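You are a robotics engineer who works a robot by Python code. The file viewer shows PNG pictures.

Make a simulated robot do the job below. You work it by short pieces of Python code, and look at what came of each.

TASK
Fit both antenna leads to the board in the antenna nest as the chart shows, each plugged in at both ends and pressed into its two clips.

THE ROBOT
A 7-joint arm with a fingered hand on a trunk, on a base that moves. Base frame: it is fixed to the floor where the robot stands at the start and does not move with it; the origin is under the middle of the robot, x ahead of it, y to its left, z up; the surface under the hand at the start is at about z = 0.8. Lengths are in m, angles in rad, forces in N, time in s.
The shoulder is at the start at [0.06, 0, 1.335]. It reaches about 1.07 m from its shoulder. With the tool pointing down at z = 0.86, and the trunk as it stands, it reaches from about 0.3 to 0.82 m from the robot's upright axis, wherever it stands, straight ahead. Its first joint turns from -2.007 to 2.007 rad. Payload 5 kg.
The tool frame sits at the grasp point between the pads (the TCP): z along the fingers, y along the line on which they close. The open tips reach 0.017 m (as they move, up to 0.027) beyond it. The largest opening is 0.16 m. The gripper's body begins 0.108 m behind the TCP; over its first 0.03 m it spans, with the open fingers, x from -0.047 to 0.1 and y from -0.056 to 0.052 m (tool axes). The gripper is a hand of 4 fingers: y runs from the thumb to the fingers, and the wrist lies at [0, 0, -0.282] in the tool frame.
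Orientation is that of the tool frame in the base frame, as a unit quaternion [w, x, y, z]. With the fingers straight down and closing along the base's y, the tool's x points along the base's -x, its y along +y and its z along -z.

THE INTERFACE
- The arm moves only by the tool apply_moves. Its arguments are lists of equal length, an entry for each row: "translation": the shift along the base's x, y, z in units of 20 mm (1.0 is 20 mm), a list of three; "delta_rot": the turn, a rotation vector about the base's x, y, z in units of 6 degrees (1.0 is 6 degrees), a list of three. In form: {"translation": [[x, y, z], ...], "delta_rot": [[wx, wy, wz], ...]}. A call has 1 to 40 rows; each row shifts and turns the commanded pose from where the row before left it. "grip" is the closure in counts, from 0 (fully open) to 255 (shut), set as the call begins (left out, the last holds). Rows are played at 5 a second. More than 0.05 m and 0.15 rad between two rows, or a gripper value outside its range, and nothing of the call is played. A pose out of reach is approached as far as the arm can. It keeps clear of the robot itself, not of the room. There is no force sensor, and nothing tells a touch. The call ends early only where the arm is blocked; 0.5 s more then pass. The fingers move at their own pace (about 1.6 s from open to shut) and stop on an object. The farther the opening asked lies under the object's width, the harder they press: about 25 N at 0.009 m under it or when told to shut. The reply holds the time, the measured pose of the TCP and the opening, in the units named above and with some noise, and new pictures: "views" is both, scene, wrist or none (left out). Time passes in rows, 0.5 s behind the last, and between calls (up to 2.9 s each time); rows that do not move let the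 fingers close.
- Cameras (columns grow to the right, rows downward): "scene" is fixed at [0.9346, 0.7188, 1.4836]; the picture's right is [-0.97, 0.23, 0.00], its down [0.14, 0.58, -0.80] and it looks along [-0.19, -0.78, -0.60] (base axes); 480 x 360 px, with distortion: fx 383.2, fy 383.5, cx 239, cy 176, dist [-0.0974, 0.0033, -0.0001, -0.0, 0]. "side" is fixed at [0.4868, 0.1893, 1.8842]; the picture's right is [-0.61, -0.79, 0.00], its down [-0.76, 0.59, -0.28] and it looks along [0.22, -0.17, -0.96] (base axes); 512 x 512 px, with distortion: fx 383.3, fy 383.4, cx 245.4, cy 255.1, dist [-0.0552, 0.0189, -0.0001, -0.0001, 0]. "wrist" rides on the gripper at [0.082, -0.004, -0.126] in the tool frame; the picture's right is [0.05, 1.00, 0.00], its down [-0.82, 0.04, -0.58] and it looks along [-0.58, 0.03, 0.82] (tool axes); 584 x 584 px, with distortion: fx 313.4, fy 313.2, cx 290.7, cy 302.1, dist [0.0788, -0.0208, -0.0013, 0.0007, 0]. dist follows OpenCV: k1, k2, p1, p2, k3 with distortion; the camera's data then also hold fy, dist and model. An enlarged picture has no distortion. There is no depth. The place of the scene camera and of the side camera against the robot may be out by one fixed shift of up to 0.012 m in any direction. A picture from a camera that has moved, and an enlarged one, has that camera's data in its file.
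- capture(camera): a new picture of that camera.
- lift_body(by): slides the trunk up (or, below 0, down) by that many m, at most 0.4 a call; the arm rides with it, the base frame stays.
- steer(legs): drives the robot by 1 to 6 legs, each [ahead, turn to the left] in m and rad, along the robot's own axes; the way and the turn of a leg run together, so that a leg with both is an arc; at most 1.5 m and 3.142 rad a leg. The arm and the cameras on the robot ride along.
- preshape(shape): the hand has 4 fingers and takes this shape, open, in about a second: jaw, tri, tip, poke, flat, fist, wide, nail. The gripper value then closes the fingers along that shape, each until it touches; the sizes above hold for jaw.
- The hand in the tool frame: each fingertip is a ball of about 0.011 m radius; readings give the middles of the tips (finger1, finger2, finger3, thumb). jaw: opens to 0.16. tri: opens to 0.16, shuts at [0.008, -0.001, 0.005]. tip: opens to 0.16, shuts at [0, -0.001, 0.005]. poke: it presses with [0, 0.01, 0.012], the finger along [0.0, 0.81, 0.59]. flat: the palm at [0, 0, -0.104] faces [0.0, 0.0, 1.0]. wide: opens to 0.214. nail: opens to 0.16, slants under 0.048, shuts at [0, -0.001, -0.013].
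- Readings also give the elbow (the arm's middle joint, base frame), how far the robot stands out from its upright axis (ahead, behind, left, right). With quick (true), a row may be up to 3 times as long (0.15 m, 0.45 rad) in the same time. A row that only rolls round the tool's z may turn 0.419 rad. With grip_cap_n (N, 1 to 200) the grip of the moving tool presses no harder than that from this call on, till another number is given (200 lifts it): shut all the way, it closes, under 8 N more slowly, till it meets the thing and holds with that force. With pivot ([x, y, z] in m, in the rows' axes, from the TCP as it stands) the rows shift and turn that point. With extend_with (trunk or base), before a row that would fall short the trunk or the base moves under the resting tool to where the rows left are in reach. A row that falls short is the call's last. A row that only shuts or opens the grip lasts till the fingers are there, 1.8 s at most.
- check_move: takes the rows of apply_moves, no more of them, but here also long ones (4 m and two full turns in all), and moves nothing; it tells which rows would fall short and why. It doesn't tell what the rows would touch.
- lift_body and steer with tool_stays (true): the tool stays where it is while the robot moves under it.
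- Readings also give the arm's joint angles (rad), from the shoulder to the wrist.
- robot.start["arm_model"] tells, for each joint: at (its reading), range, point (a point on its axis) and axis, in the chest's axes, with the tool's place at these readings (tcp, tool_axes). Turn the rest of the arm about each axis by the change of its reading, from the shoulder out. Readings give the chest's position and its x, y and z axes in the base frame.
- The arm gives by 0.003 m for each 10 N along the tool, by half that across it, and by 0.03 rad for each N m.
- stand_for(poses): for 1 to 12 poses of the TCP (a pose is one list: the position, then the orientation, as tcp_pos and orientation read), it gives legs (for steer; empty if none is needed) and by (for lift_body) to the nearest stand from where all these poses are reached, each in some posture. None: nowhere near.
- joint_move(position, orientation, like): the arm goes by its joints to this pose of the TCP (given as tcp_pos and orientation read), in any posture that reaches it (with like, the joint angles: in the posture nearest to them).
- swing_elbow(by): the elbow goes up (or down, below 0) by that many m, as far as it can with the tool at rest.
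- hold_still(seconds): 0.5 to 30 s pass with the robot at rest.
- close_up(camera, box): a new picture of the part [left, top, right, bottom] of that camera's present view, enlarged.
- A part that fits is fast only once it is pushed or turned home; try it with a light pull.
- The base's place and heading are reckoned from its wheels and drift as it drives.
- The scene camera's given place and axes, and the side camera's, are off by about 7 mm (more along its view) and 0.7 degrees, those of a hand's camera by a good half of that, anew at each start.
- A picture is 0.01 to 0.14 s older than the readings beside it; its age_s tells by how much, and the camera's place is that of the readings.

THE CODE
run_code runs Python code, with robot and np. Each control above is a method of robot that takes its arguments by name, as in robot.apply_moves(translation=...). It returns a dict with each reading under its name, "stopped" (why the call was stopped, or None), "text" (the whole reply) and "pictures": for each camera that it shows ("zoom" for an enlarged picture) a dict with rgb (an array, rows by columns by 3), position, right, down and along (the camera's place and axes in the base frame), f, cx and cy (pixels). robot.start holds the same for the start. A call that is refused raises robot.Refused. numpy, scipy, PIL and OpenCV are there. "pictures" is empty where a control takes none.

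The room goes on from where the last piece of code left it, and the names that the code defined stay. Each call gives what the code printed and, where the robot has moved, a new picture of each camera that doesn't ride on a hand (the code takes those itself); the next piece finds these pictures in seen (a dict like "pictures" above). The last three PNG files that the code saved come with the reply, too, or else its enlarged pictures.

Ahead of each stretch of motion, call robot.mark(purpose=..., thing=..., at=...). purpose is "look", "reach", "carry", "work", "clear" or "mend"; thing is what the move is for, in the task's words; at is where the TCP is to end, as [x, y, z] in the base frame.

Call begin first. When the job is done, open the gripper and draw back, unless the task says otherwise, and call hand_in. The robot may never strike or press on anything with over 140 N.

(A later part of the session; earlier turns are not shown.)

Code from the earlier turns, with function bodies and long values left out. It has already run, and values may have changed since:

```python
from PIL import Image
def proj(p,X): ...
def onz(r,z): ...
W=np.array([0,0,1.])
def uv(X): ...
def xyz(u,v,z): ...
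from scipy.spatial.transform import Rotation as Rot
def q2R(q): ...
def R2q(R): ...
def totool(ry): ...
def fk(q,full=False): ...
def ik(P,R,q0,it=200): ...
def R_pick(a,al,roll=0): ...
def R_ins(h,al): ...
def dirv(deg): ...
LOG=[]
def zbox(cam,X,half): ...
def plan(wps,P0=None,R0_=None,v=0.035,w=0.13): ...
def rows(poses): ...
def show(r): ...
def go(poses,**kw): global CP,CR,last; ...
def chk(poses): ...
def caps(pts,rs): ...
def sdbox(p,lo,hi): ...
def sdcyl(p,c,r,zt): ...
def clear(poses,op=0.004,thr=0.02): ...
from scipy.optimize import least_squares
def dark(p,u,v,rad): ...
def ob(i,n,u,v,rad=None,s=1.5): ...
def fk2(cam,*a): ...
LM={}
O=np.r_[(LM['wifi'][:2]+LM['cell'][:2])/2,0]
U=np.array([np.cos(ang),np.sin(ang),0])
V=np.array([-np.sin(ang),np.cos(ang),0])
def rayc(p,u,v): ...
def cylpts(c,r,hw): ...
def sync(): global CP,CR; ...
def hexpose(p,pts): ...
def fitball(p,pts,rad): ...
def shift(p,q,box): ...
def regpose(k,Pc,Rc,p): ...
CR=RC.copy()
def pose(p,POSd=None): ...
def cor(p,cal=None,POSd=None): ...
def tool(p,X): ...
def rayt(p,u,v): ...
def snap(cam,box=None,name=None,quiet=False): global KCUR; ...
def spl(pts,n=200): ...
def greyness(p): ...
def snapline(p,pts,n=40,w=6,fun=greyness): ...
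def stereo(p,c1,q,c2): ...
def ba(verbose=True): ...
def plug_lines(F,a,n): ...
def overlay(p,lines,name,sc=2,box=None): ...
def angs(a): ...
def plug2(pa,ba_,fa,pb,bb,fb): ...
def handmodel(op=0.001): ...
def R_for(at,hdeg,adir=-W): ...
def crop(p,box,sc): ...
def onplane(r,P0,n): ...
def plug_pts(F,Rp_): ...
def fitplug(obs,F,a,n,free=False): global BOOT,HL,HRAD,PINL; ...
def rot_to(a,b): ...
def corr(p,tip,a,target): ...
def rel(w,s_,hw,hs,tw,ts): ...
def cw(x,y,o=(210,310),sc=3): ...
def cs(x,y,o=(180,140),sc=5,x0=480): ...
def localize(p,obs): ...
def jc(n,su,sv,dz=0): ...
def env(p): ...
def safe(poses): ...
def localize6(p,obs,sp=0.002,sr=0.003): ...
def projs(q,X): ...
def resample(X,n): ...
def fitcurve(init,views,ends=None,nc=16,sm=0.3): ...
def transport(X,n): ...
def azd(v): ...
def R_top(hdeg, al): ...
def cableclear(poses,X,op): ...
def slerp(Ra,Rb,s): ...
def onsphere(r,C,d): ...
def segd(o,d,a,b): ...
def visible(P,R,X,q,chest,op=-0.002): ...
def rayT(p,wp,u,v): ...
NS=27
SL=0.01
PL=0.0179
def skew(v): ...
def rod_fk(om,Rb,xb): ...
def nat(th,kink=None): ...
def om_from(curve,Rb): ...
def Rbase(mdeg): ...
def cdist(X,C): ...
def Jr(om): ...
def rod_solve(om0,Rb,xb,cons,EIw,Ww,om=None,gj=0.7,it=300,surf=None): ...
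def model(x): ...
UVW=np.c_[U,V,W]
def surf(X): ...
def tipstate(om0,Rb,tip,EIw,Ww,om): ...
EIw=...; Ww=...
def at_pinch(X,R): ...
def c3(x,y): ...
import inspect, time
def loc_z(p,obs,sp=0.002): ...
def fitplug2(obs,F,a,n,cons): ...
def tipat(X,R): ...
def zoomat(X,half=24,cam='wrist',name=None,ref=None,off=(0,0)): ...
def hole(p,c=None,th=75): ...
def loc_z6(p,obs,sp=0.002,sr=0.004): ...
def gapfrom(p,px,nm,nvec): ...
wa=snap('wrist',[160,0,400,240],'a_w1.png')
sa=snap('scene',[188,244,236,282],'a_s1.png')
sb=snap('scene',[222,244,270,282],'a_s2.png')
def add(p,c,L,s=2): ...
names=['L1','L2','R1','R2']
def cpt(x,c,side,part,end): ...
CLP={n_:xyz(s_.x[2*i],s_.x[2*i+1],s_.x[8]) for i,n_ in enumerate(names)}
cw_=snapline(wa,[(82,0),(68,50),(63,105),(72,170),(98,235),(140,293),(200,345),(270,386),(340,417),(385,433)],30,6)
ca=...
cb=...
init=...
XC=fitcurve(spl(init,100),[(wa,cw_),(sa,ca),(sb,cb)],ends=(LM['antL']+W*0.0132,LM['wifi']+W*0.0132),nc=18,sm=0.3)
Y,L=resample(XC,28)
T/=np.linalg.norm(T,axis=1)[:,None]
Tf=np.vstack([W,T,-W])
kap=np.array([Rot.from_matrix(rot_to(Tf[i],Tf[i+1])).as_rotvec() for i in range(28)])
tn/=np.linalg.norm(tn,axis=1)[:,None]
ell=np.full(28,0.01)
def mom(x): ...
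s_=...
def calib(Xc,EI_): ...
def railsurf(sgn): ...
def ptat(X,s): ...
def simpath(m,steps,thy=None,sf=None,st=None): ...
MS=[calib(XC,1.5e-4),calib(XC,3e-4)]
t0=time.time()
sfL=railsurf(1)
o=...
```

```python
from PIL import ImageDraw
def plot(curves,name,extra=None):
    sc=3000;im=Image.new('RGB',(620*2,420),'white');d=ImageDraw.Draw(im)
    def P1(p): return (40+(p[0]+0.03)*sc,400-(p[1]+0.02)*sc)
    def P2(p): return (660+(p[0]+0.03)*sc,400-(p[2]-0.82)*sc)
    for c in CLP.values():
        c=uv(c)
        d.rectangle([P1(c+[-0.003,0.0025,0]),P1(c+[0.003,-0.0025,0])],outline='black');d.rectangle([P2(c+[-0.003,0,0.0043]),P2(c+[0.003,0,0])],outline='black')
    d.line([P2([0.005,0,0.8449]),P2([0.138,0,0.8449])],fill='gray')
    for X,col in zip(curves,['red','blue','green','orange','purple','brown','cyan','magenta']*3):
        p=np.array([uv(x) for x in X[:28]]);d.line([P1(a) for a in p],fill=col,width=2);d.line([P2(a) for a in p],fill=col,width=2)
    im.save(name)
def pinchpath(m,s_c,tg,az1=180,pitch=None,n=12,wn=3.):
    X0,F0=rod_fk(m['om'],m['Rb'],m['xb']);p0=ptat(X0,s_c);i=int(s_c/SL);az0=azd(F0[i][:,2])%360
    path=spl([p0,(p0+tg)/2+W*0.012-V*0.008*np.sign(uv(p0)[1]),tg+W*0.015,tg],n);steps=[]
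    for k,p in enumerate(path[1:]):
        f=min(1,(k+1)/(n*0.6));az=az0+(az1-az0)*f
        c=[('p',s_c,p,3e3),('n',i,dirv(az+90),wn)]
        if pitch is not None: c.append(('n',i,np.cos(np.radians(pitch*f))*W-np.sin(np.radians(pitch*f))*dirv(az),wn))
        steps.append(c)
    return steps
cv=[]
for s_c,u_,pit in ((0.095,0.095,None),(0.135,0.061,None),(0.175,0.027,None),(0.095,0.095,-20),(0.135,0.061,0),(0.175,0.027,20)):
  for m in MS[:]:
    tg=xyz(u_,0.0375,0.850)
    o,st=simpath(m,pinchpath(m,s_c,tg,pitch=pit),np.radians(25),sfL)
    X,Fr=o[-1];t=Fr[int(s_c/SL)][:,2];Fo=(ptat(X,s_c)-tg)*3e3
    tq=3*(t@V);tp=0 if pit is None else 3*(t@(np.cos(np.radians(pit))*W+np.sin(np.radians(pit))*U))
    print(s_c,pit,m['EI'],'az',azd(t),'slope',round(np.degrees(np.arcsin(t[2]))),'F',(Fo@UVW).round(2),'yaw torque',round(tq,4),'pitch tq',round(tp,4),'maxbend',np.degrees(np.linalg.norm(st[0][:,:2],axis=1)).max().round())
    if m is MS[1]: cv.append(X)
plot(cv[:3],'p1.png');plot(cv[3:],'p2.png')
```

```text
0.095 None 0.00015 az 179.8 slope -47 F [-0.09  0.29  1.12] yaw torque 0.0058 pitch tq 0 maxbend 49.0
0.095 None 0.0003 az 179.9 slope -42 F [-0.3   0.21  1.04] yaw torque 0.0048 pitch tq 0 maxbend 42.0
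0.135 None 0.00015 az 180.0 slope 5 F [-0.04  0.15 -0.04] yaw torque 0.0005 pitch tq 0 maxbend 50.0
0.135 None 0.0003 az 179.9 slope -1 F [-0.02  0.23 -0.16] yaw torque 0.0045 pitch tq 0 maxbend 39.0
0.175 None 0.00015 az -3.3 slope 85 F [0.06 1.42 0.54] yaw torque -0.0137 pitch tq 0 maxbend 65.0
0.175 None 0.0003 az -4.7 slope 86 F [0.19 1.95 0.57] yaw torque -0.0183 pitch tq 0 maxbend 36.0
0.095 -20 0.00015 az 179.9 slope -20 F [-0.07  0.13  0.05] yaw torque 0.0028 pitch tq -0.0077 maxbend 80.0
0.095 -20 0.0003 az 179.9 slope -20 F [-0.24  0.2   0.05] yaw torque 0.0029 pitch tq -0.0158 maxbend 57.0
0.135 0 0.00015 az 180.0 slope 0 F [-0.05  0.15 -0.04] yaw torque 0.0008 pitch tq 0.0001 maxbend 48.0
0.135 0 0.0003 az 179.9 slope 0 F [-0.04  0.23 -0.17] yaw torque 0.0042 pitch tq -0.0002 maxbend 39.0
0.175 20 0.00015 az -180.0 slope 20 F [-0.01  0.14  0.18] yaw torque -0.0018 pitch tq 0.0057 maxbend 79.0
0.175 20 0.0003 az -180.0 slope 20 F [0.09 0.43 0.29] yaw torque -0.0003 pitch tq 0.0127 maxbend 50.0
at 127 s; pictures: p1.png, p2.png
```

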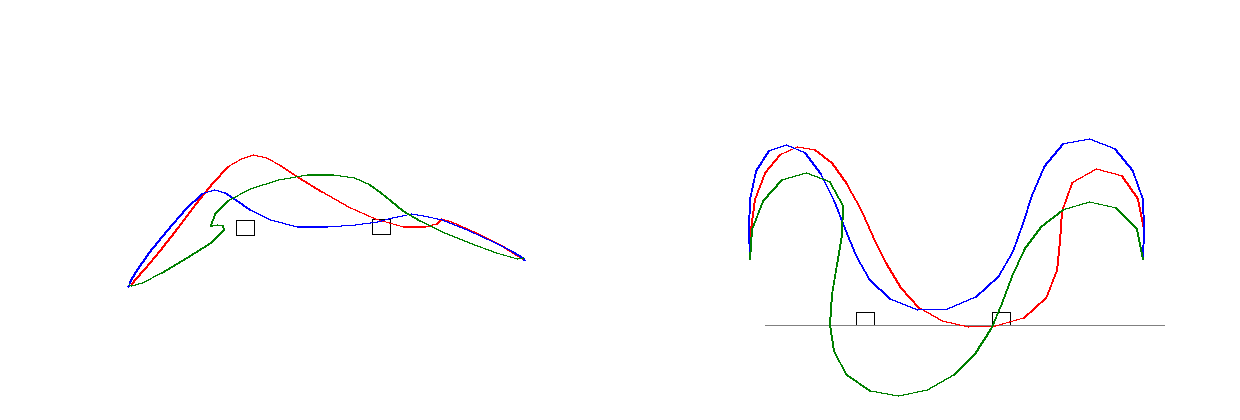

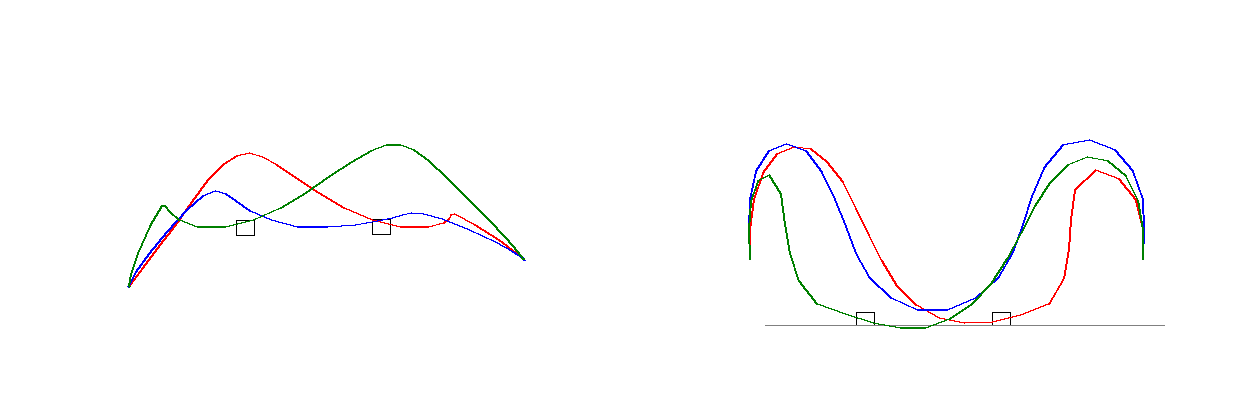

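```python
for p in LOG:
    if p['cam']!='wrist' and p['f']>1500:
        q=cor(p);P,R=pose(p);X=P+R@np.array([0,0,0.008]);c=proj(q,X);d=X-q['position'];d/=np.linalg.norm(d)
        H_,W_=p['rgb'].shape[:2]
        if 0<c[0]<W_ and 0<c[1]<H_: print(p['id'],p['cam'],round(p['f']),'k',p['k'],'px',c.round(),'view dir in tool',(R.T@d).round(2),'tips',p['tips'][1],p['tips'][3])
```

```text
12 scene 2280 k 1 px [223. 253.] view dir in tool [-0.98  0.03  0.17] tips [0.0004 0.0196 0.0068] [ 0.0003 -0.0228  0.0042]
17 side 2294 k 1 px [234. 318.] view dir in tool [-0.46  0.38  0.8 ] tips [0.0004 0.0196 0.0068] [ 0.0003 -0.0228  0.0042]
21 scene 1806 k 2 px [281. 186.] view dir in tool [-0.14  0.69  0.71] tips [ 0.0008  0.0177 -0.0124] [-0.0004 -0.0207 -0.0137]
25 scene 3007 k 3 px [213. 244.] view dir in tool [-0.13  0.67  0.73] tips [-0.0004  0.0195 -0.0115] [-0.0004 -0.0207 -0.0137]
35 scene 3025 k 7 px [209. 180.] view dir in tool [-0.12  0.72  0.68] tips [-0.0003  0.0073 -0.0122] [ 0.0002 -0.0122 -0.0144]
56 side 1856 k 12 px [210. 482.] view dir in tool [-0.2  -0.16  0.97] tips [-0.0003  0.0073 -0.0122] [ 0.0002 -0.0122 -0.0144]
57 side 1771 k 13 px [179. 450.] view dir in tool [-0.04 -0.17  0.98] tips [-0.0005  0.0228 -0.011 ] [ 0.0001 -0.0248 -0.0135]
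65 scene 2246 k 14 px [205. 213.] view dir in tool [0.29 0.61 0.74] tips [-0.0008  0.0156  0.0048] [-0.0002 -0.0235  0.0043]
67 scene 3355 k 15 px [238. 213.] view dir in tool [0.28 0.6  0.75] tips [0.0007 0.0201 0.0061] [ 0.     -0.0218  0.0037]
73 scene 3739 k 19 px [207. 188.] view dir in tool [0.94 0.14 0.3 ] tips [-0.0003  0.0089  0.0061] [-0.0006 -0.0128  0.0032]
76 scene 5488 k 19 px [235. 105.] view dir in tool [0.94 0.14 0.3 ] tips [-0.0003  0.0089  0.0061] [-0.0006 -0.0128  0.0032]
79 scene 5488 k 20 px [224. 150.] view dir in tool [0.96 0.09 0.28] tips [-0.0003  0.0089  0.0061] [-0.0006 -0.0128  0.0032]
81 scene 5488 k 21 px [231. 171.] view dir in tool [0.95 0.09 0.28] tips [-0.0003  0.0089  0.0061] [-0.0006 -0.0128  0.0032]
83 scene 5488 k 22 px [231. 181.] view dir in tool [0.95 0.09 0.28] tips [-0.0003  0.0089  0.0061] [-0.0006 -0.0128  0.0032]
85 scene 5488 k 23 px [229. 204.] view dir in tool [0.95 0.09 0.29] tips [-0.0003  0.0096  0.0058] [-0.0006 -0.0128  0.0032]
87 scene 5488 k 24 px [229. 173.] view dir in tool [0.95 0.09 0.28] tips [0.0001 0.0094 0.0067] [-0.0001 -0.0127  0.0039]
95 scene 2220 k 26 px [237. 125.] view dir in tool [-0.08  0.66  0.75] tips [0.     0.0194 0.0058] [ 0.0002 -0.0213  0.0036]
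97 scene 3500 k 27 px [220. 122.] view dir in tool [-0.08  0.64  0.76] tips [0.     0.0194 0.0058] [ 0.0002 -0.0213  0.0036]
99 scene 3500 k 28 px [207. 116.] view dir in tool [-0.07  0.65  0.76] tips [0.0001 0.0082 0.0083] [-0.0006 -0.0094  0.0054]
101 scene 3007 k 29 px [220. 138.] view dir in tool [ 0.77 -0.53  0.37] tips [0.0004 0.0074 0.0072] [ 0.0003 -0.0076  0.005 ]
102 side 2292 k 29 px [180. 283.] view dir in tool [0.48 0.13 0.87] tips [0.0004 0.0074 0.0072] [ 0.0003 -0.0076  0.005 ]
111 side 2292 k 30 px [189. 327.] view dir in tool [0.44 0.17 0.88] tips [0.0004 0.0074 0.0072] [ 0.0003 -0.0076  0.005 ]
114 side 1948 k 31 px [161. 345.] view dir in tool [0.22 0.13 0.97] tips [-0.0004  0.0193  0.007 ] [-0.0004 -0.0214  0.0049]
120 scene 2691 k 32 px [294. 145.] view dir in tool [0.55 0.38 0.74] tips [-0.0004  0.0193  0.007 ] [-0.0004 -0.0214  0.0049]
123 scene 2691 k 34 px [298. 200.] view dir in tool [0.54 0.38 0.76] tips [-0.0004  0.0085  0.008 ] [-0.0002 -0.0113  0.006 ]
125 scene 1930 k 35 px [214. 168.] view dir in tool [-0.29  0.53  0.79] tips [-0.0001  0.0066  0.0082] [ 0.0004 -0.0119  0.0049]
126 side 2292 k 35 px [167. 275.] view dir in tool [-0.65 -0.26  0.71] tips [-0.0001  0.0066  0.0082] [ 0.0004 -0.0119  0.0049]
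127 scene 5488 k 35 px [299.   5.] view dir in tool [-0.29  0.53  0.79] tips [-0.0001  0.0066  0.0082] [ 0.0004 -0.0119  0.0049]
129 side 5544 k 35 px [258. 156.] view dir in tool [-0.65 -0.26  0.71] tips [-0.0001  0.0066  0.0082] [ 0.0004 -0.0119  0.0049]
130 scene 5488 k 36 px [207. 107.] view dir in tool [-0.87 -0.02  0.5 ] tips [-0.0001  0.0066  0.0082] [ 0.0004 -0.0119  0.0049]
132 side 2992 k 36 px [168. 220.] view dir in tool [-0.31 -0.66  0.68] tips [-0.0001  0.0066  0.0082] [ 0.0004 -0.0119  0.0049]
133 scene 5488 k 37 px [254.  38.] view dir in tool [-0.97 -0.2   0.14] tips [-0.0001  0.0066  0.0082] [ 0.0004 -0.0119  0.0049]
135 side 2992 k 37 px [210. 240.] view dir in tool [-0.42 -0.53  0.73] tips [-0.0001  0.0066  0.0082] [ 0.0004 -0.0119  0.0049]
137 side 2285 k 37 px [281. 364.] view dir in tool [-0.42 -0.53  0.73] tips [-0.0001  0.0066  0.0082] [ 0.0004 -0.0119  0.0049]
140 scene 4428 k 38 px [189. 120.] view dir in tool [-0.1   0.64  0.76] tips [-0.0005  0.0071  0.0066] [ 0.0004 -0.0119  0.0049]
141 side 1851 k 38 px [284. 405.] view dir in tool [ 0.08 -0.14  0.99] tips [-0.0005  0.0071  0.0066] [ 0.0004 -0.0119  0.0049]
144 scene 4428 k 39 px [233. 157.] view dir in tool [-0.11  0.63  0.77] tips [-0.0005  0.0071  0.0066] [ 0.0004 -0.0119  0.0049]
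148 scene 5488 k 40 px [214.   0.] view dir in tool [-0.11  0.64  0.76] tips [-0.0006  0.0199  0.006 ] [-0.0001 -0.0221  0.0038]
154 side 1948 k 40 px [207. 416.] view dir in tool [ 0.07 -0.14  0.99] tips [-0.0006  0.0199  0.006 ] [-0.0001 -0.0221  0.0038]
156 scene 3492 k 40 px [232. 120.] view dir in tool [-0.11  0.64  0.76] tips [-0.0006  0.0199  0.006 ] [-0.0001 -0.0221  0.0038]
159 scene 3492 k 41 px [261. 208.] view dir in tool [0.16 0.62 0.77] tips [0.0006 0.0152 0.0061] [ 0.0003 -0.0177  0.0038]
173 side 2775 k 43 px [283. 347.] view dir in tool [ 0.4  -0.15  0.9 ] tips [0.0001 0.009  0.0048] [ 0.0005 -0.0131  0.0037]
203 scene 1626 k 49 px [371. 114.] view dir in tool [0.12 0.69 0.72] tips [0.0006 0.0205 0.0066] [ 0.0001 -0.0219  0.004 ]
204 side 1764 k 49 px [185. 320.] view dir in tool [ 0.33 -0.2   0.92] tips [0.0006 0.0205 0.0066] [ 0.0001 -0.0219  0.004 ]
at 127 s; pictures: none, as the robot has not moved
```

```python
def grid(p,name,ys=(-0.03,0.03),zs=(-0.01,0.025),sc=2,x=0):
    P,R=pose(p);L=[]
    for y in np.arange(ys[0],ys[1]+1e-6,0.01): L.append((P+R@[x,y,zs[0]],P+R@[x,y,zs[1]]))
    for z in np.arange(zs[0],zs[1]+1e-6,0.01): L.append((P+R@[x,ys[0],z],P+R@[x,ys[1],z]))
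    return overlay(p,L,name,sc)
grid(LOG[133],'g1.png');grid(LOG[79],'g2.png');grid(LOG[12],'g3.png',sc=3)
```

```text
at 127 s; pictures: g1.png, g2.png, g3.png
```

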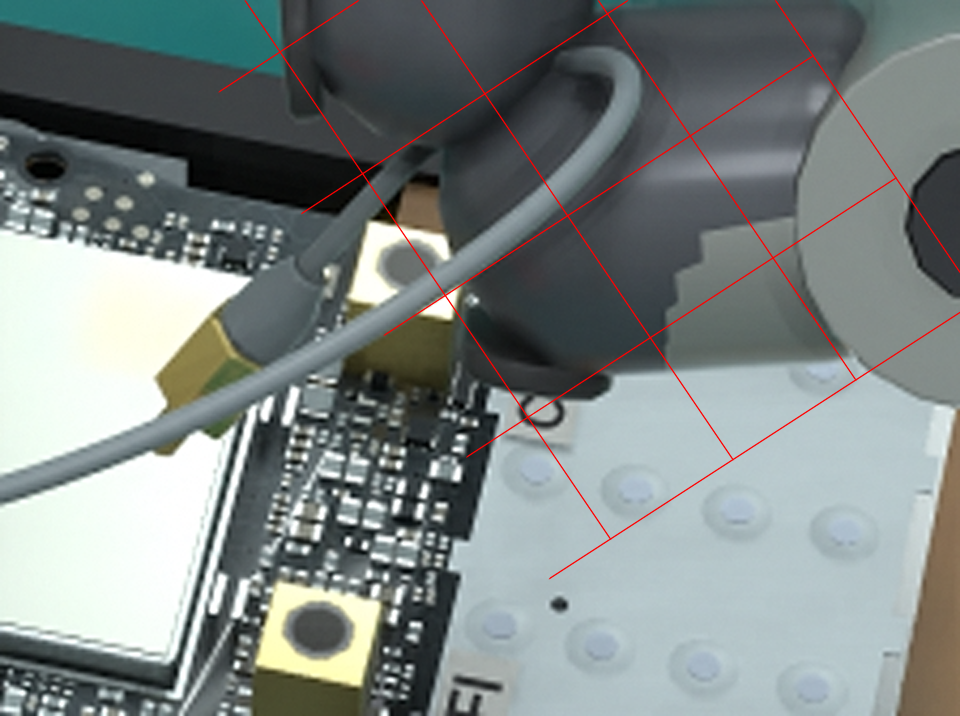

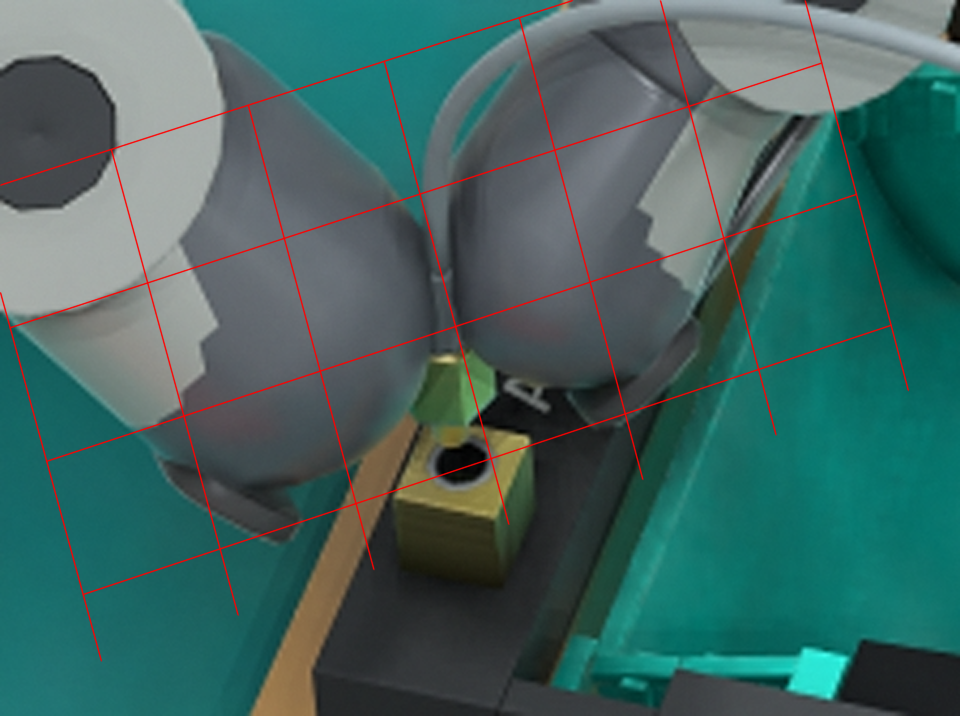

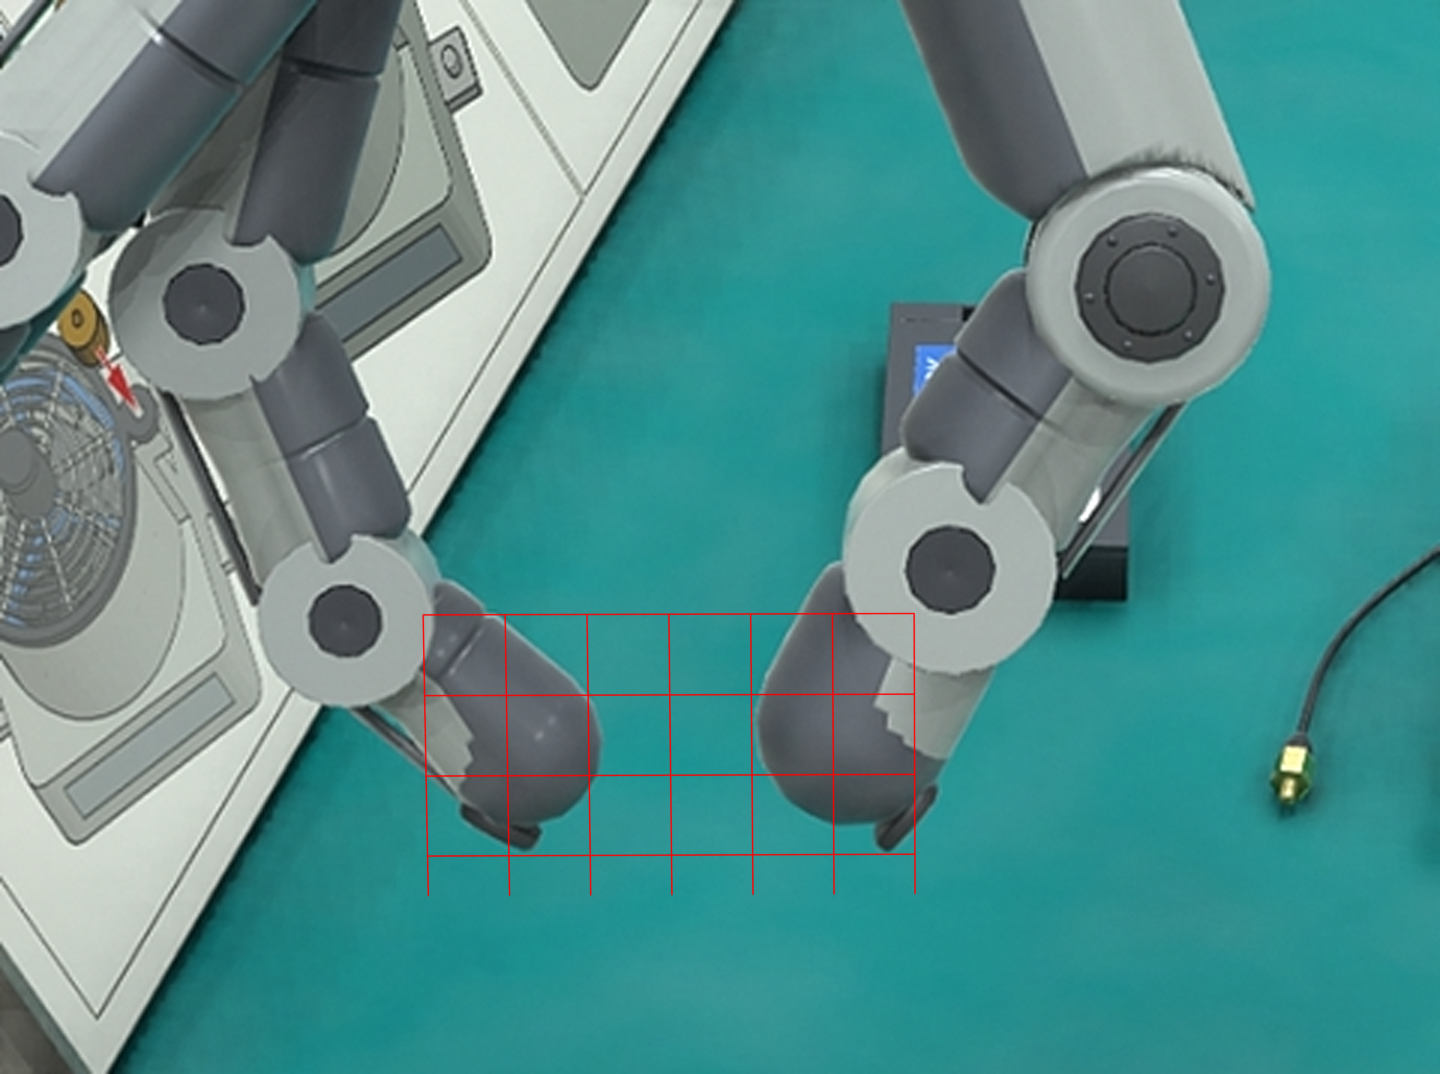

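```python
def atclip(X,cl):
    c=uv(CLP[cl]);Y=np.array([uv(x) for x in X[:28]]);best=None
    for i in range(6,22):
        a_,b_=Y[i],Y[i+1]
        if (a_[0]-c[0])*(b_[0]-c[0])<=0:
            f=(c[0]-a_[0])/(b_[0]-a_[0]);p=a_+(b_-a_)*f
            if best is None or p[2]<best[0][2]: best=(p,i+f,b_-a_)
    if best is None: return None
    p,s,t=best;return 's %.0f dv %.1f h %.1f yaw %.0f slope %.0f'%(s*10,(p[1]-c[1])*1e3,(p[2]-c[2])*1e3,np.degrees(np.arctan2(t[1],-t[0])),np.degrees(np.arcsin(t[2]/np.linalg.norm(t))))
for m,nm in zip(MS,('p1.png','p2.png')):
  cv=[]
  for s_c in (0.135,0.145,0.155,0.165):
    tg=xyz(0.026,0.0375,0.853)
    o,st=simpath(m,pinchpath(m,s_c,tg),np.radians(25),sfL)
    X,Fr=o[-1];t=Fr[int(s_c/SL)][:,2];Fo=(ptat(X,s_c)-tg)*3e3
    print(s_c,m['EI'],'slopes',[round(np.degrees(np.arcsin(f[int(s_c/SL)][2,2]))) for _,f in o][3:],'F',(Fo@UVW).round(2),'yawtq',round(3*(t@V),4),atclip(X,'L2'),np.degrees(np.linalg.norm(st[0][:,:2],axis=1)).max().round())
    cv.append(X)
  plot(cv,nm)
```

```text
0.135 0.00015 slopes [15, 17, 17, 16, 16, 15, 16, 19] F [-0.1   0.13  0.02] yawtq 0.0015 s 122 dv 0.2 h 6.3 yaw -0 slope 2 56.0
0.145 0.00015 slopes [25, 31, 37, 55, 68, 74, 63, 42] F [-0.09  0.18  0.13] yawtq -0.0004 s 130 dv 1.9 h 1.2 yaw -11 slope 22 59.0
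0.155 0.00015 slopes [36, 47, 61, 76, 83, 85, 73, 66] F [-0.01  0.47  0.59] yawtq -0.0057 s 134 dv 6.9 h -6.2 yaw -31 slope 29 52.0
0.165 0.00015 slopes [43, 56, 69, 82, 88, 90, 89, 74] F [0.02 0.4  1.08] yawtq -0.0061 s 139 dv 9.4 h -11.6 yaw -32 slope 28 54.0
0.135 0.0003 slopes [19, 25, 33, 43, 52, 53, 50, 44] F [0.17 0.21 0.02] yawtq 0.0056 s 120 dv -0.1 h 1.1 yaw 1 slope 21 52.0
0.145 0.0003 slopes [29, 39, 54, 67, 76, 75, 70, 48] F [0.06 0.27 0.23] yawtq 0.0048 s 130 dv 0.5 h 0.8 yaw -2 slope 22 46.0
0.155 0.0003 slopes [40, 54, 68, 79, 85, 85, 78, 50] F [0.09 0.51 0.61] yawtq -0.0011 s 139 dv 2.9 h 0.1 yaw -20 slope 8 42.0
0.165 0.0003 slopes [47, 62, 75, 85, 89, 90, 89, 81] F [0.17 0.82 1.28] yawtq -0.0099 s 139 dv 8.2 h -10.9 yaw -24 slope 16 45.0
at 127 s; pictures: p1.png, p2.png
```

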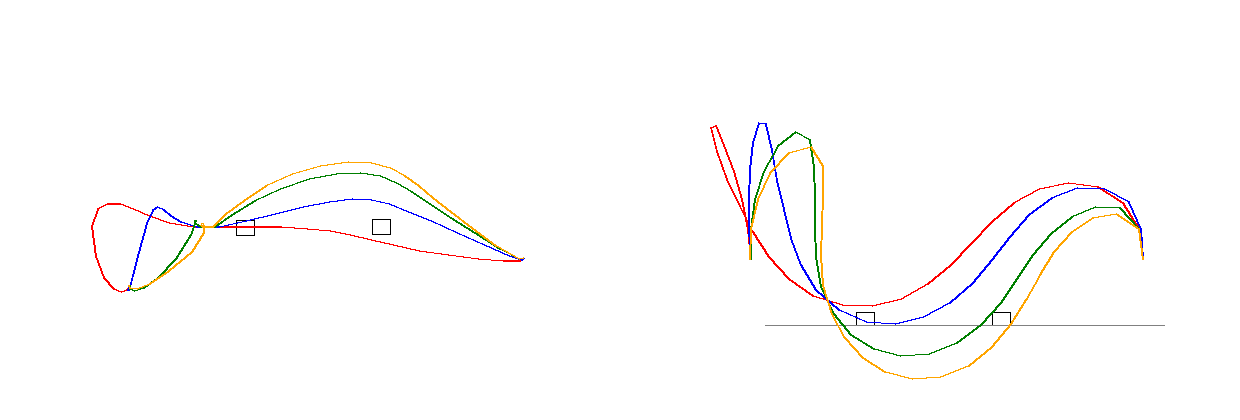

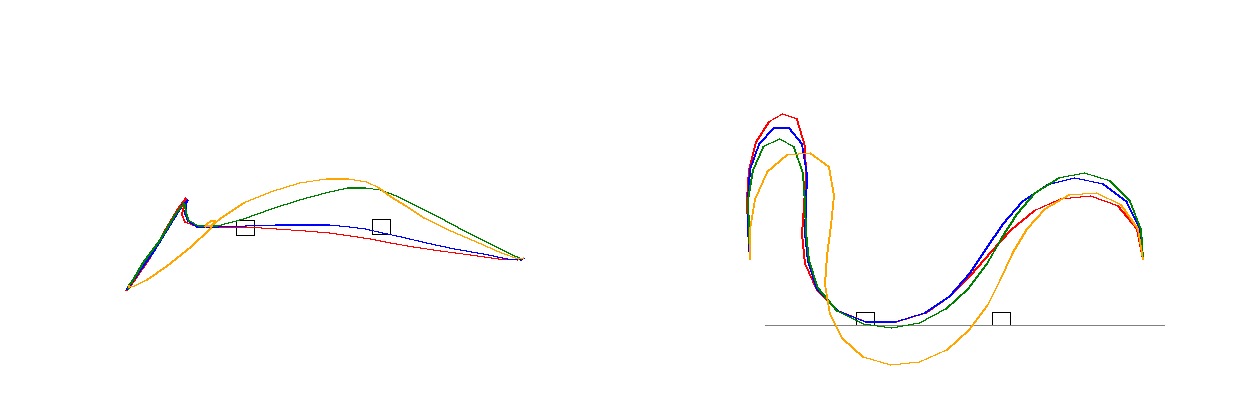

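```python
for m,nm in zip(MS,('p1.png','p2.png')):
  cv=[]
  for s_c in (0.131,0.139,0.145,0.155):
    tg=xyz(0.072,0.0375,0.8495)
    o,st=simpath(m,pinchpath(m,s_c,tg),np.radians(25),sfL)
    X,Fr=o[-1];t=Fr[int(s_c/SL)][:,2];Fo=(ptat(X,s_c)-tg)*3e3
    print(s_c,m['EI'],'slopes',[round(np.degrees(np.arcsin(f[int(s_c/SL)][2,2]))) for _,f in o][1:],'F',(Fo@UVW).round(2),'yawtq',round(3*(t@V),4),atclip(X,'L1'),np.degrees(np.linalg.norm(st[0][:,:2],axis=1)).max().round())
    cv.append(X)
  plot(cv,nm)
# board edge and neighbours, from the last wrist close-up
for nm_,px,z in (('board edge a',(389,120),0.8457),('board edge b',(381,200),0.8457),('board edge c',(373,300),0.8457),('rail in',(377,150),0.8449),('rail out',(355,150),0.8449),('coin left',(409,120),0.850),('coin centre',(456,121),0.850),('green',(400,50),0.846)):
    print(nm_,uv(onz(rayc(wa,*px),z)).round(4))
```

```text
0.131 0.00015 slopes [9, 9, 9, 9, 10, 9, 7, 3, -8, -12] F [-0.02  0.14 -0.06] yawtq 0.0022 s 116 dv 0.7 h 13.0 yaw -5 slope -50 52.0
0.139 0.00015 slopes [6, 5, 4, 2, 2, 1, -1, -6, -18, -23] F [ 0.    0.13 -0.06] yawtq 0.0015 s 125 dv 0.1 h 11.2 yaw -1 slope -42 50.0
0.145 0.00015 slopes [13, 15, 18, 21, 27, 38, 46, 48, 47, 35] F [0.04 0.39 0.05] yawtq -0.0061 s 131 dv 3.6 h 0.0 yaw -25 slope 12 39.0
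0.155 0.00015 slopes [17, 22, 28, 35, 46, 57, 61, 62, 62, 54] F [-0.    1.09  0.16] yawtq -0.013 s 136 dv 9.2 h -5.8 yaw -46 slope 16 38.0
0.131 0.0003 slopes [9, 9, 8, 7, 5, 1, -4, -23, -29, -24] F [-0.    0.19 -0.15] yawtq 0.0065 s 113 dv 1.0 h 17.5 yaw -8 slope -58 45.0
0.139 0.0003 slopes [6, 5, 3, -1, -5, -9, -13, -19, -24, -23] F [-0.    0.18 -0.14] yawtq 0.0038 s 125 dv 0.3 h 11.5 yaw -4 slope -44 50.0
0.145 0.0003 slopes [13, 15, 17, 19, 21, 38, 50, 52, 50, 33] F [-0.07  0.49  0.08] yawtq -0.0105 s 131 dv 3.6 h -0.3 yaw -24 slope 14 30.0
0.155 0.0003 slopes [18, 23, 29, 37, 49, 58, 61, 61, 59, 53] F [-0.14  1.48  0.12] yawtq -0.0208 s 136 dv 7.9 h -6.5 yaw -46 slope 17 30.0
board edge a [0.0685 0.0328 0.8457]
board edge b [0.0508 0.0323 0.8457]
board edge c [0.0257 0.031  0.8457]
rail in [0.0618 0.035  0.8449]
rail out [0.0612 0.0408 0.8449]
coin left [0.0692 0.0279 0.85  ]
coin centre [0.0702 0.0158 0.85  ]
green [0.0826 0.0322 0.846 ]
at 127 s; pictures: p1.png, p2.png
```

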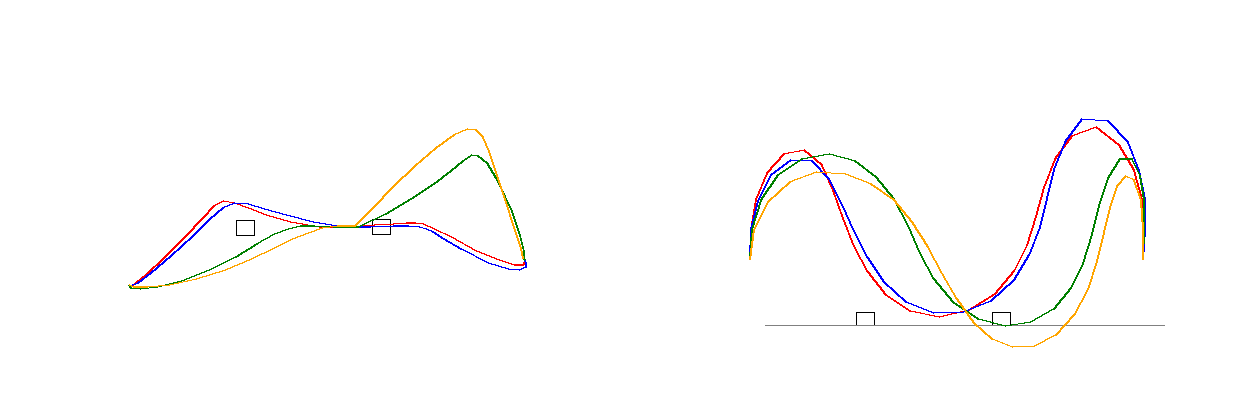

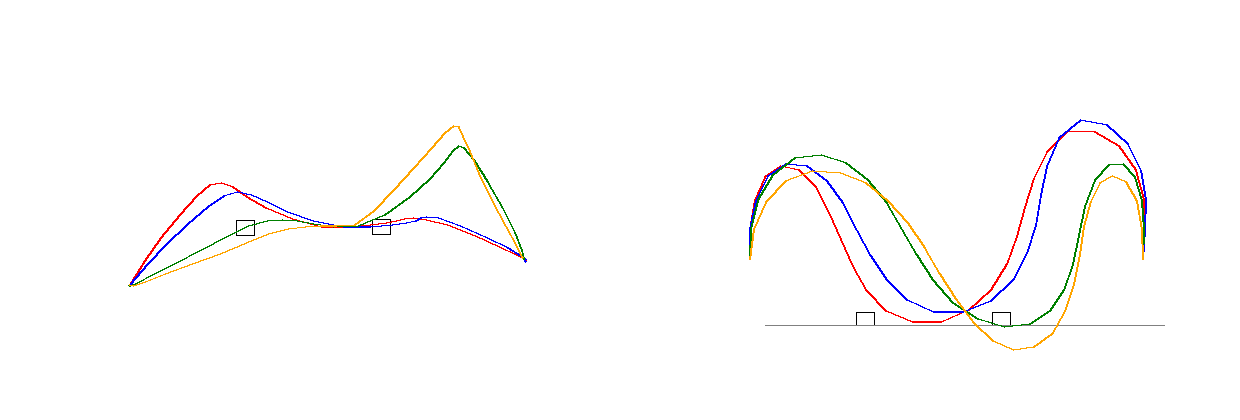

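```python
src=inspect.getsource(rod_solve).replace("            elif c[0]=='R':","""            elif c[0]=='d':
                t=Fr[c[1]]@c[2];w_=np.sqrt(c[4])
                for d in np.eye(3):
                    rs.append(w_*(d@(t-c[3])))
                    if grad: J=np.zeros((NS+1,3));J[:c[1]+1]=w_*np.cross(t,d);Js.append(J)
            elif c[0]=='R':""")
exec(src)
EB=np.array([0,0.985,0.171])   # ball line in the tool frame
def Rh(az,roll,lean=0):
    """tool x toward az; roll>0: thumb lower (hand leans to the thumb's side)"""
    R=R_pick(dirv(az),lean);return Rot.from_rotvec(-dirv(az)*np.radians(roll)).as_matrix()@R
print((UVW.T@Rh(0,20)).round(2))
def handsim(m,s_c,keys,n=4,thy=25,sf=None,st=None,ml=None):
    """keys: list of (pinch point, R); the first is the grasp"""
    om=m['om'] if st is None else st[0]
    X0,F0=rod_fk(om,m['Rb'],m['xb']);i=int(s_c/SL)
    if ml is None: ml=F0[i].T@(keys[0][1]@EB);ml[2]=0;ml/=np.linalg.norm(ml)
    steps=[]
    for (p0,R0_),(p1,R1_) in zip(keys[:-1],keys[1:]):
        for f in np.arange(1,n+1)/n: steps.append([('p',s_c,p0+(p1-p0)*f,3e3),('d',i,ml,slerp(R0_,R1_,f)@EB,3.)])
    o,st=simpath(m,steps,np.radians(thy) if thy else None,sf or sfL,st);return o,st,ml
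for m,nm in zip(MS,('p1.png','p2.png')):
  cv=[]
  X0,F0=rod_fk(m['om'],m['Rb'],m['xb'])
  for s_c,r0,r1,az1 in ((0.148,9,9,0),(0.148,9,25,0),(0.148,35,9,0),(0.148,9,9,-15),(0.155,9,25,-10)):
    p0=ptat(X0,s_c);az0=azd(-F0[int(s_c/SL)][:,2]);tg=xyz(0.066,0.039,0.8585)
    keys=[(p0,Rh(az0,r0)),(xyz(0.056,0.06,0.905),Rh((az0+az1)/2,(r0+r1)/2)),(xyz(0.064,0.04,0.88),Rh(az1,r1)),(tg,Rh(az1,r1))]
    o,st,ml=handsim(m,s_c,keys)
    X,Fr=o[-1];Fo=(ptat(X,s_c)-tg)*3e3
    print(s_c,r0,r1,az1,m['EI'],'slopes',[round(np.degrees(np.arcsin(f[int(s_c/SL)][2,2]))) for _,f in o][3:],'F',(Fo@UVW).round(2),atclip(X,'L1'),np.degrees(np.linalg.norm(st[0][:,:2],axis=1)).max().round())
    cv.append(X)
  plot(cv,nm)
```

```text
[[ 1.    0.    0.  ]
 [-0.   -0.94 -0.34]
 [ 0.    0.34 -0.94]]
0.148 9 9 0 0.00015 slopes [5, 4, 2, 1, 2, 6, 47, 46, 44] F [-0.03  0.02 -0.05] s 124 dv -6.2 h 1.8 yaw 43 slope 12 58.0
0.148 9 25 0 0.00015 slopes [3, 1, -1, -1, 2, 6, 49, 49, 48] F [-0.05  0.02 -0.05] s 121 dv -12.1 h 0.8 yaw 50 slope 12 55.0
0.148 35 9 0 0.00015 slopes [-3, -6, -8, -9, -2, 53, 52, 51, 49] F [-0.03  0.01 -0.06] s 121 dv -7.9 h -1.7 yaw 46 slope 21 50.0
0.148 9 9 -15 0.00015 slopes [1, -2, -3, 61, 60, 60, 59, 58, 58] F [-0.03 -0.07 -0.07] s 116 dv -13.7 h -6.5 yaw 56 slope 13 36.0
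0.155 9 25 -10 0.00015 slopes [6, 4, 2, 10, 51, 53, 54, 52, 45] F [-0.02  0.02  0.02] s 124 dv -19.2 h 2.5 yaw 63 slope 1 36.0
0.148 9 9 0 0.0003 slopes [6, 6, 7, 22, 59, 59, 58, 57, 54] F [-0.02  0.07 -0.11] s 121 dv -8.3 h -1.3 yaw 45 slope 15 38.0
0.148 9 25 0 0.0003 slopes [4, 3, 5, 15, 57, 58, 58, 57, 51] F [ 0.05  0.06 -0.13] s 120 dv -12.5 h 0.8 yaw 49 slope 9 35.0
0.148 35 9 0 0.0003 slopes [-3, -3, 2, 72, 72, 72, 66, 61, 55] F [0.02 0.09 0.17] s 118 dv -11.9 h -3.1 yaw 61 slope -1 27.0
0.148 9 9 -15 0.0003 slopes [3, 4, 65, 65, 63, 63, 62, 57, 50] F [ 0.16  0.08 -0.14] s 120 dv -12.2 h -0.7 yaw 51 slope 15 29.0
0.155 9 25 -10 0.0003 slopes [7, 7, 11, 59, 58, 59, 59, 57, 48] F [0.05 0.03 0.06] s 124 dv -19.7 h 3.4 yaw 63 slope -6 27.0
at 127 s; pictures: p1.png, p2.png
```

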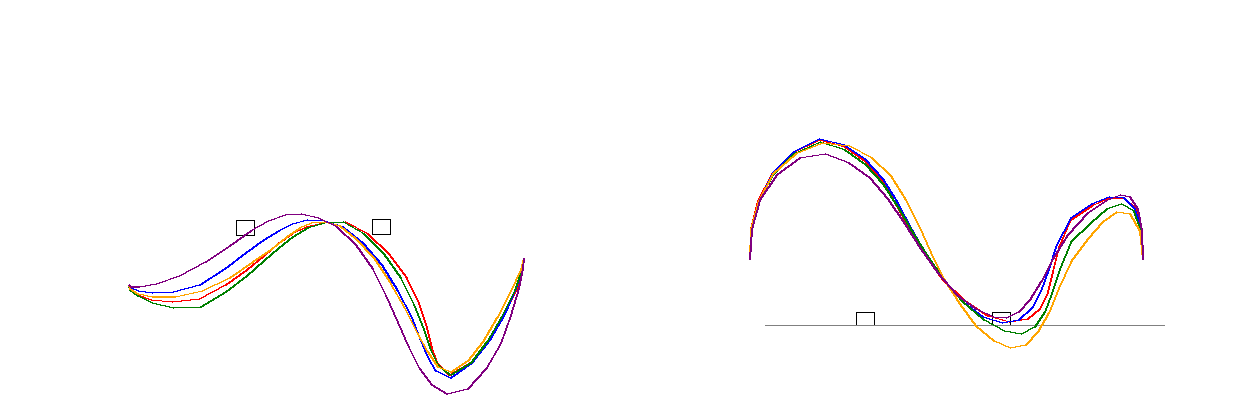

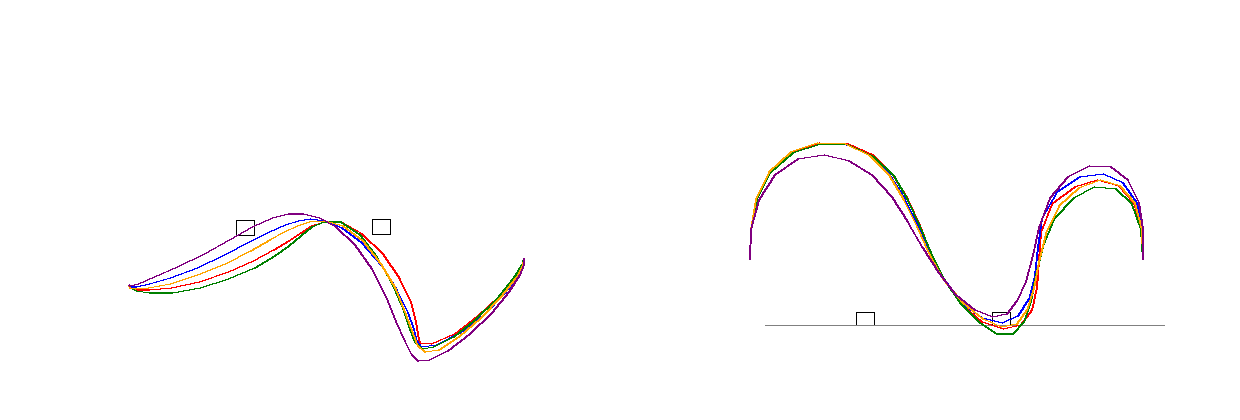

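```python
def handsim(m,s_c,keys,n=4,thy=25,sf=None,st=None,ml=None,twist=True):
    om=m['om'] if st is None else st[0]
    X0,F0=rod_fk(om,m['Rb'],m['xb']);i=int(s_c/SL)
    if ml is None: ml=F0[i].T@(keys[0][1]@EB);ml[2]=0;ml/=np.linalg.norm(ml)
    steps=[]
    for (p0,R0_),(p1,R1_) in zip(keys[:-1],keys[1:]):
        for f in np.arange(1,n+1)/n:
            y=slerp(R0_,R1_,f)@EB
            steps.append([('p',s_c,p0+(p1-p0)*f,3e3),('d',i,ml,y,3.) if twist else ('n',i,y,3.)])
    o,st=simpath(m,steps,np.radians(thy) if thy else None,sf or sfL,st);return o,st,ml
res={}
for tw,nm in ((True,'p1.png'),(False,'p2.png')):
  cv=[]
  for s_c in (0.145,0.155):
   for m in MS:
    X0,F0=rod_fk(m['om'],m['Rb'],m['xb']);r0,r1,az1=9,15,0
    p0=ptat(X0,s_c);az0=azd(-F0[int(s_c/SL)][:,2]);tg=xyz(0.028,0.0375,0.850)
    keys=[(p0,Rh(az0,r0)),(xyz(0.034,0.06,0.905),Rh((az0+az1)/2,(r0+r1)/2)),(xyz(0.028,0.038,0.88),Rh(az1,r1)),(xyz(0.028,0.0375,0.862),Rh(az1,r1)),(tg,Rh(az1,r1))]
    o,st,ml=handsim(m,s_c,keys,twist=tw)
    X,Fr=o[-1];Fo=(ptat(X,s_c)-tg)*3e3
    tws=np.degrees(np.arctan2(*(np.array([np.cross(Fr[int(s_c/SL)]@ml,keys[-1][1]@EB)@Fr[int(s_c/SL)][:,2],(Fr[int(s_c/SL)]@ml)@(keys[-1][1]@EB)]))))
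    print(tw,s_c,m['EI'],'slopes',[round(np.degrees(np.arcsin(f[int(s_c/SL)][2,2]))) for _,f in o][3::2],'F',(Fo@UVW).round(2),'tw',round(tws),'| H17:',atclip(o[11][0],'L2'),'| end:',atclip(X,'L2'))
    cv.append(X)
  plot(cv,nm)
```

```text
True 0.145 0.00015 slopes [22, 66, 70, 70, 59, 46, 39] F [-0.01  0.11  0.22] tw 0 | H17: s 129 dv -4.3 h 6.6 yaw 34 slope 17 | end: s 133 dv -2.7 h 1.6 yaw 21 slope 4
True 0.145 0.0003 slopes [36, 69, 73, 74, 66, 53, 41] F [0.2  0.23 0.6 ] tw 0 | H17: s 128 dv -4.4 h 5.9 yaw 29 slope 15 | end: s 133 dv -2.0 h 0.8 yaw 16 slope 10
True 0.155 0.00015 slopes [24, 67, 74, 71, 60, 48, 44] F [0.01 0.13 0.23] tw 0 | H17: s 139 dv -4.7 h 6.4 yaw 37 slope 16 | end: s 143 dv -3.0 h 1.3 yaw 22 slope 3
True 0.155 0.0003 slopes [32, 75, 80, 80, 69, 58, 53] F [0.21 0.19 0.57] tw 0 | H17: s 137 dv -5.6 h 5.4 yaw 35 slope 14 | end: s 142 dv -3.6 h 0.5 yaw 24 slope 6
False 0.145 0.00015 slopes [26, 31, 64, 73, 65, 49, 31] F [-0.11  0.16  0.2 ] tw -92 | H17: s 128 dv -2.0 h 4.4 yaw 12 slope 27 | end: s 134 dv 0.6 h 1.3 yaw -7 slope 11
False 0.145 0.0003 slopes [33, 53, 74, 74, 69, 59, 36] F [0.02 0.29 0.34] tw -73 | H17: s 128 dv -2.3 h 4.5 yaw 14 slope 21 | end: s 133 dv -0.1 h 1.1 yaw -0 slope 11
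False 0.155 0.00015 slopes [33, 53, 81, 82, 82, 59, 30] F [-0.11  0.2   0.42] tw -106 | H17: s 128 dv 6.7 h -5.1 yaw -24 slope 29 | end: s 143 dv 1.5 h 1.2 yaw -15 slope 14
False 0.155 0.0003 slopes [37, 64, 82, 79, 67, 61, 37] F [0.03 0.33 0.54] tw -77 | H17: s 138 dv -3.5 h 5.4 yaw 23 slope 16 | end: s 143 dv 0.3 h 0.9 yaw -4 slope 12
at 127 s; pictures: p1.png, p2.png
```

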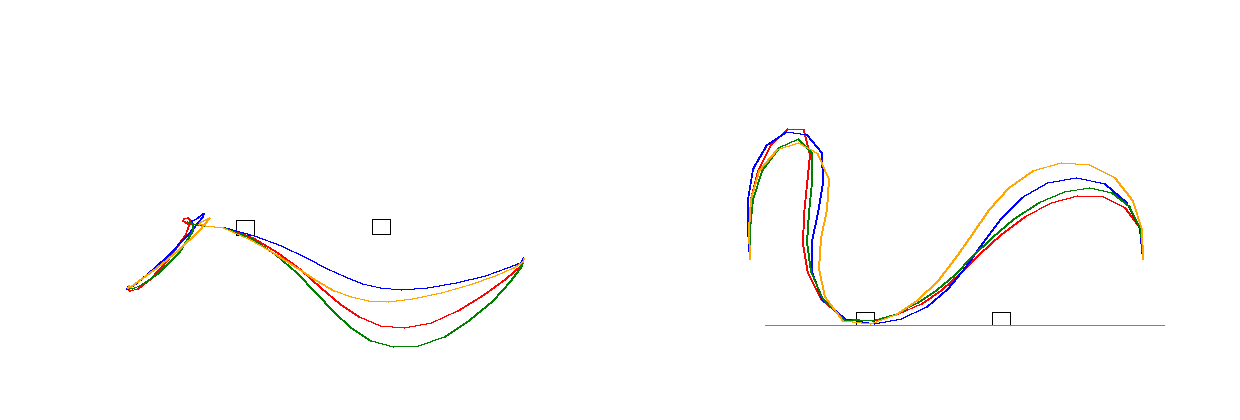

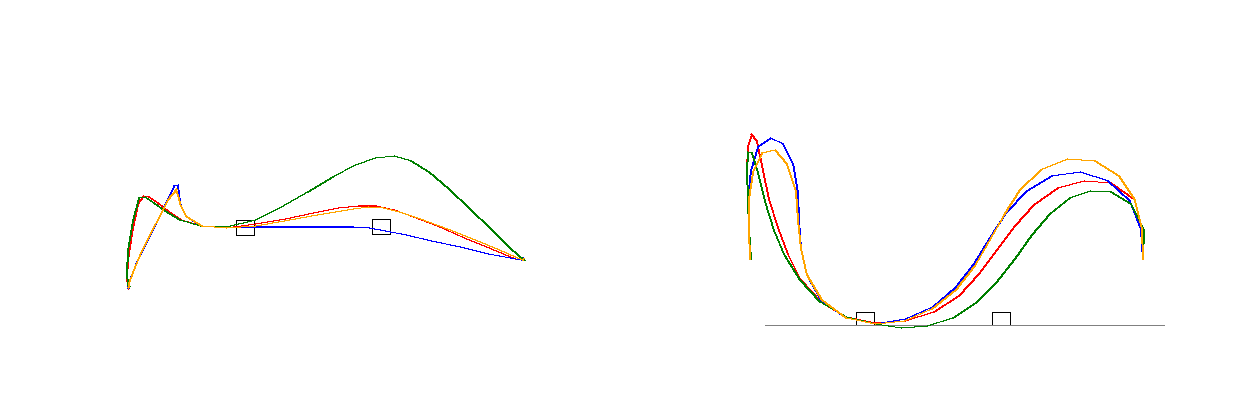

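```python
def cordclear(poses,Xc,op):
    H=handmodel(op);res={};Y=resample(Xc,140)[0]
    for i,(P,R) in enumerate(poses):
        for n_,sp in H.items():
            c=np.array([s[0] for s in sp])@R.T+P;r_=np.array([s[1] for s in sp])
            d=(np.linalg.norm(c[:,None]-Y[None],axis=2)-r_[:,None]).min()-0.0009
            if d<res.get(n_,(0.015,))[0]: res[n_]=(round(float(d),4),i)
    print('cord clearance',res)
def curve_at(Xc,s):
    Y,L=resample(Xc,541);i=int(round(s/0.27*540));t=Y[i+4]-Y[i-4];return Y[i],t/np.linalg.norm(t)
LOWP=np.array([0,-0.0010,0.0103])
pc,tc=curve_at(XC,0.151);print(uv(pc),azd(-tc),np.degrees(np.arcsin(tc[2])))
Rg=Rh(azd(-tc),9,-6)
Pg=pc-Rg@LOWP
Pm=Pg+W*0.022-U*0.008-V*0.005
ps=plan([(Pm,slerp(CR,Rg,0.85),0.025),(Pg+W*0.008,Rg,0.012),(Pg,Rg,0.006)],w=0.13)
cordclear(ps,XC,0.012);clear(ps,0.012,0.02);safe(ps)
robot.mark(purpose='reach',thing='grey lead, middle of the cord',at=Pg.tolist())
r=go(ps,grip=236,grip_cap_n=5)
w=snap('wrist',None,'a_w.png')
wz=snap('wrist',[243,220,339,316],'a_w1.png')
s2=snap('scene',[180,215,290,298],'a_s2.png')
```

```text
[0.0441 0.093  0.9158] 38.1 7.512075793716569
cord clearance {'nails': (0.0126, 7), 'thtip': (0.0054, 8), 'ftip': (0.0051, 8)}
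clear {}
rows 9 net turn 36.1
t 129.2 stopped None tcp [0.8572 0.2875 0.9274] uv [0.0456 0.0932 0.9274] err mm [ 0.565  -1.2799  1.3675] deg [ 0.07  0.26 -0.53]
 open 0.0117 tips [[0.03, 0.1227, -0.0143], [-0.0002, 0.0157, 0.0056], [-0.0302, 0.1209, -0.0124], [0.0009, -0.0193, 0.0041]] q [-0.576, 1.211, -0.131, 1.086, -0.309, 1.175, 1.583] elbow [-0.1565 -0.1079  1.4323] chest [0.2078, 0.0004, 1.3329]
pose 50 reading-chain [ 0.6 -1.3  1.4] cam-chain [-0.3 -0.8  0.3] [ 0.07  0.26 -0.53]
a_w.png wrist id 208 f 313.4 c 290.7 302.1
a_w1.png wrist id 209 f 1909.6 c 290.2 498.2
a_s2.png scene id 210 f 1626.0 c 257.2 -165.5
at 129 s; pictures: scene, side, a_w.png, a_w1.png, a_s2.png
```

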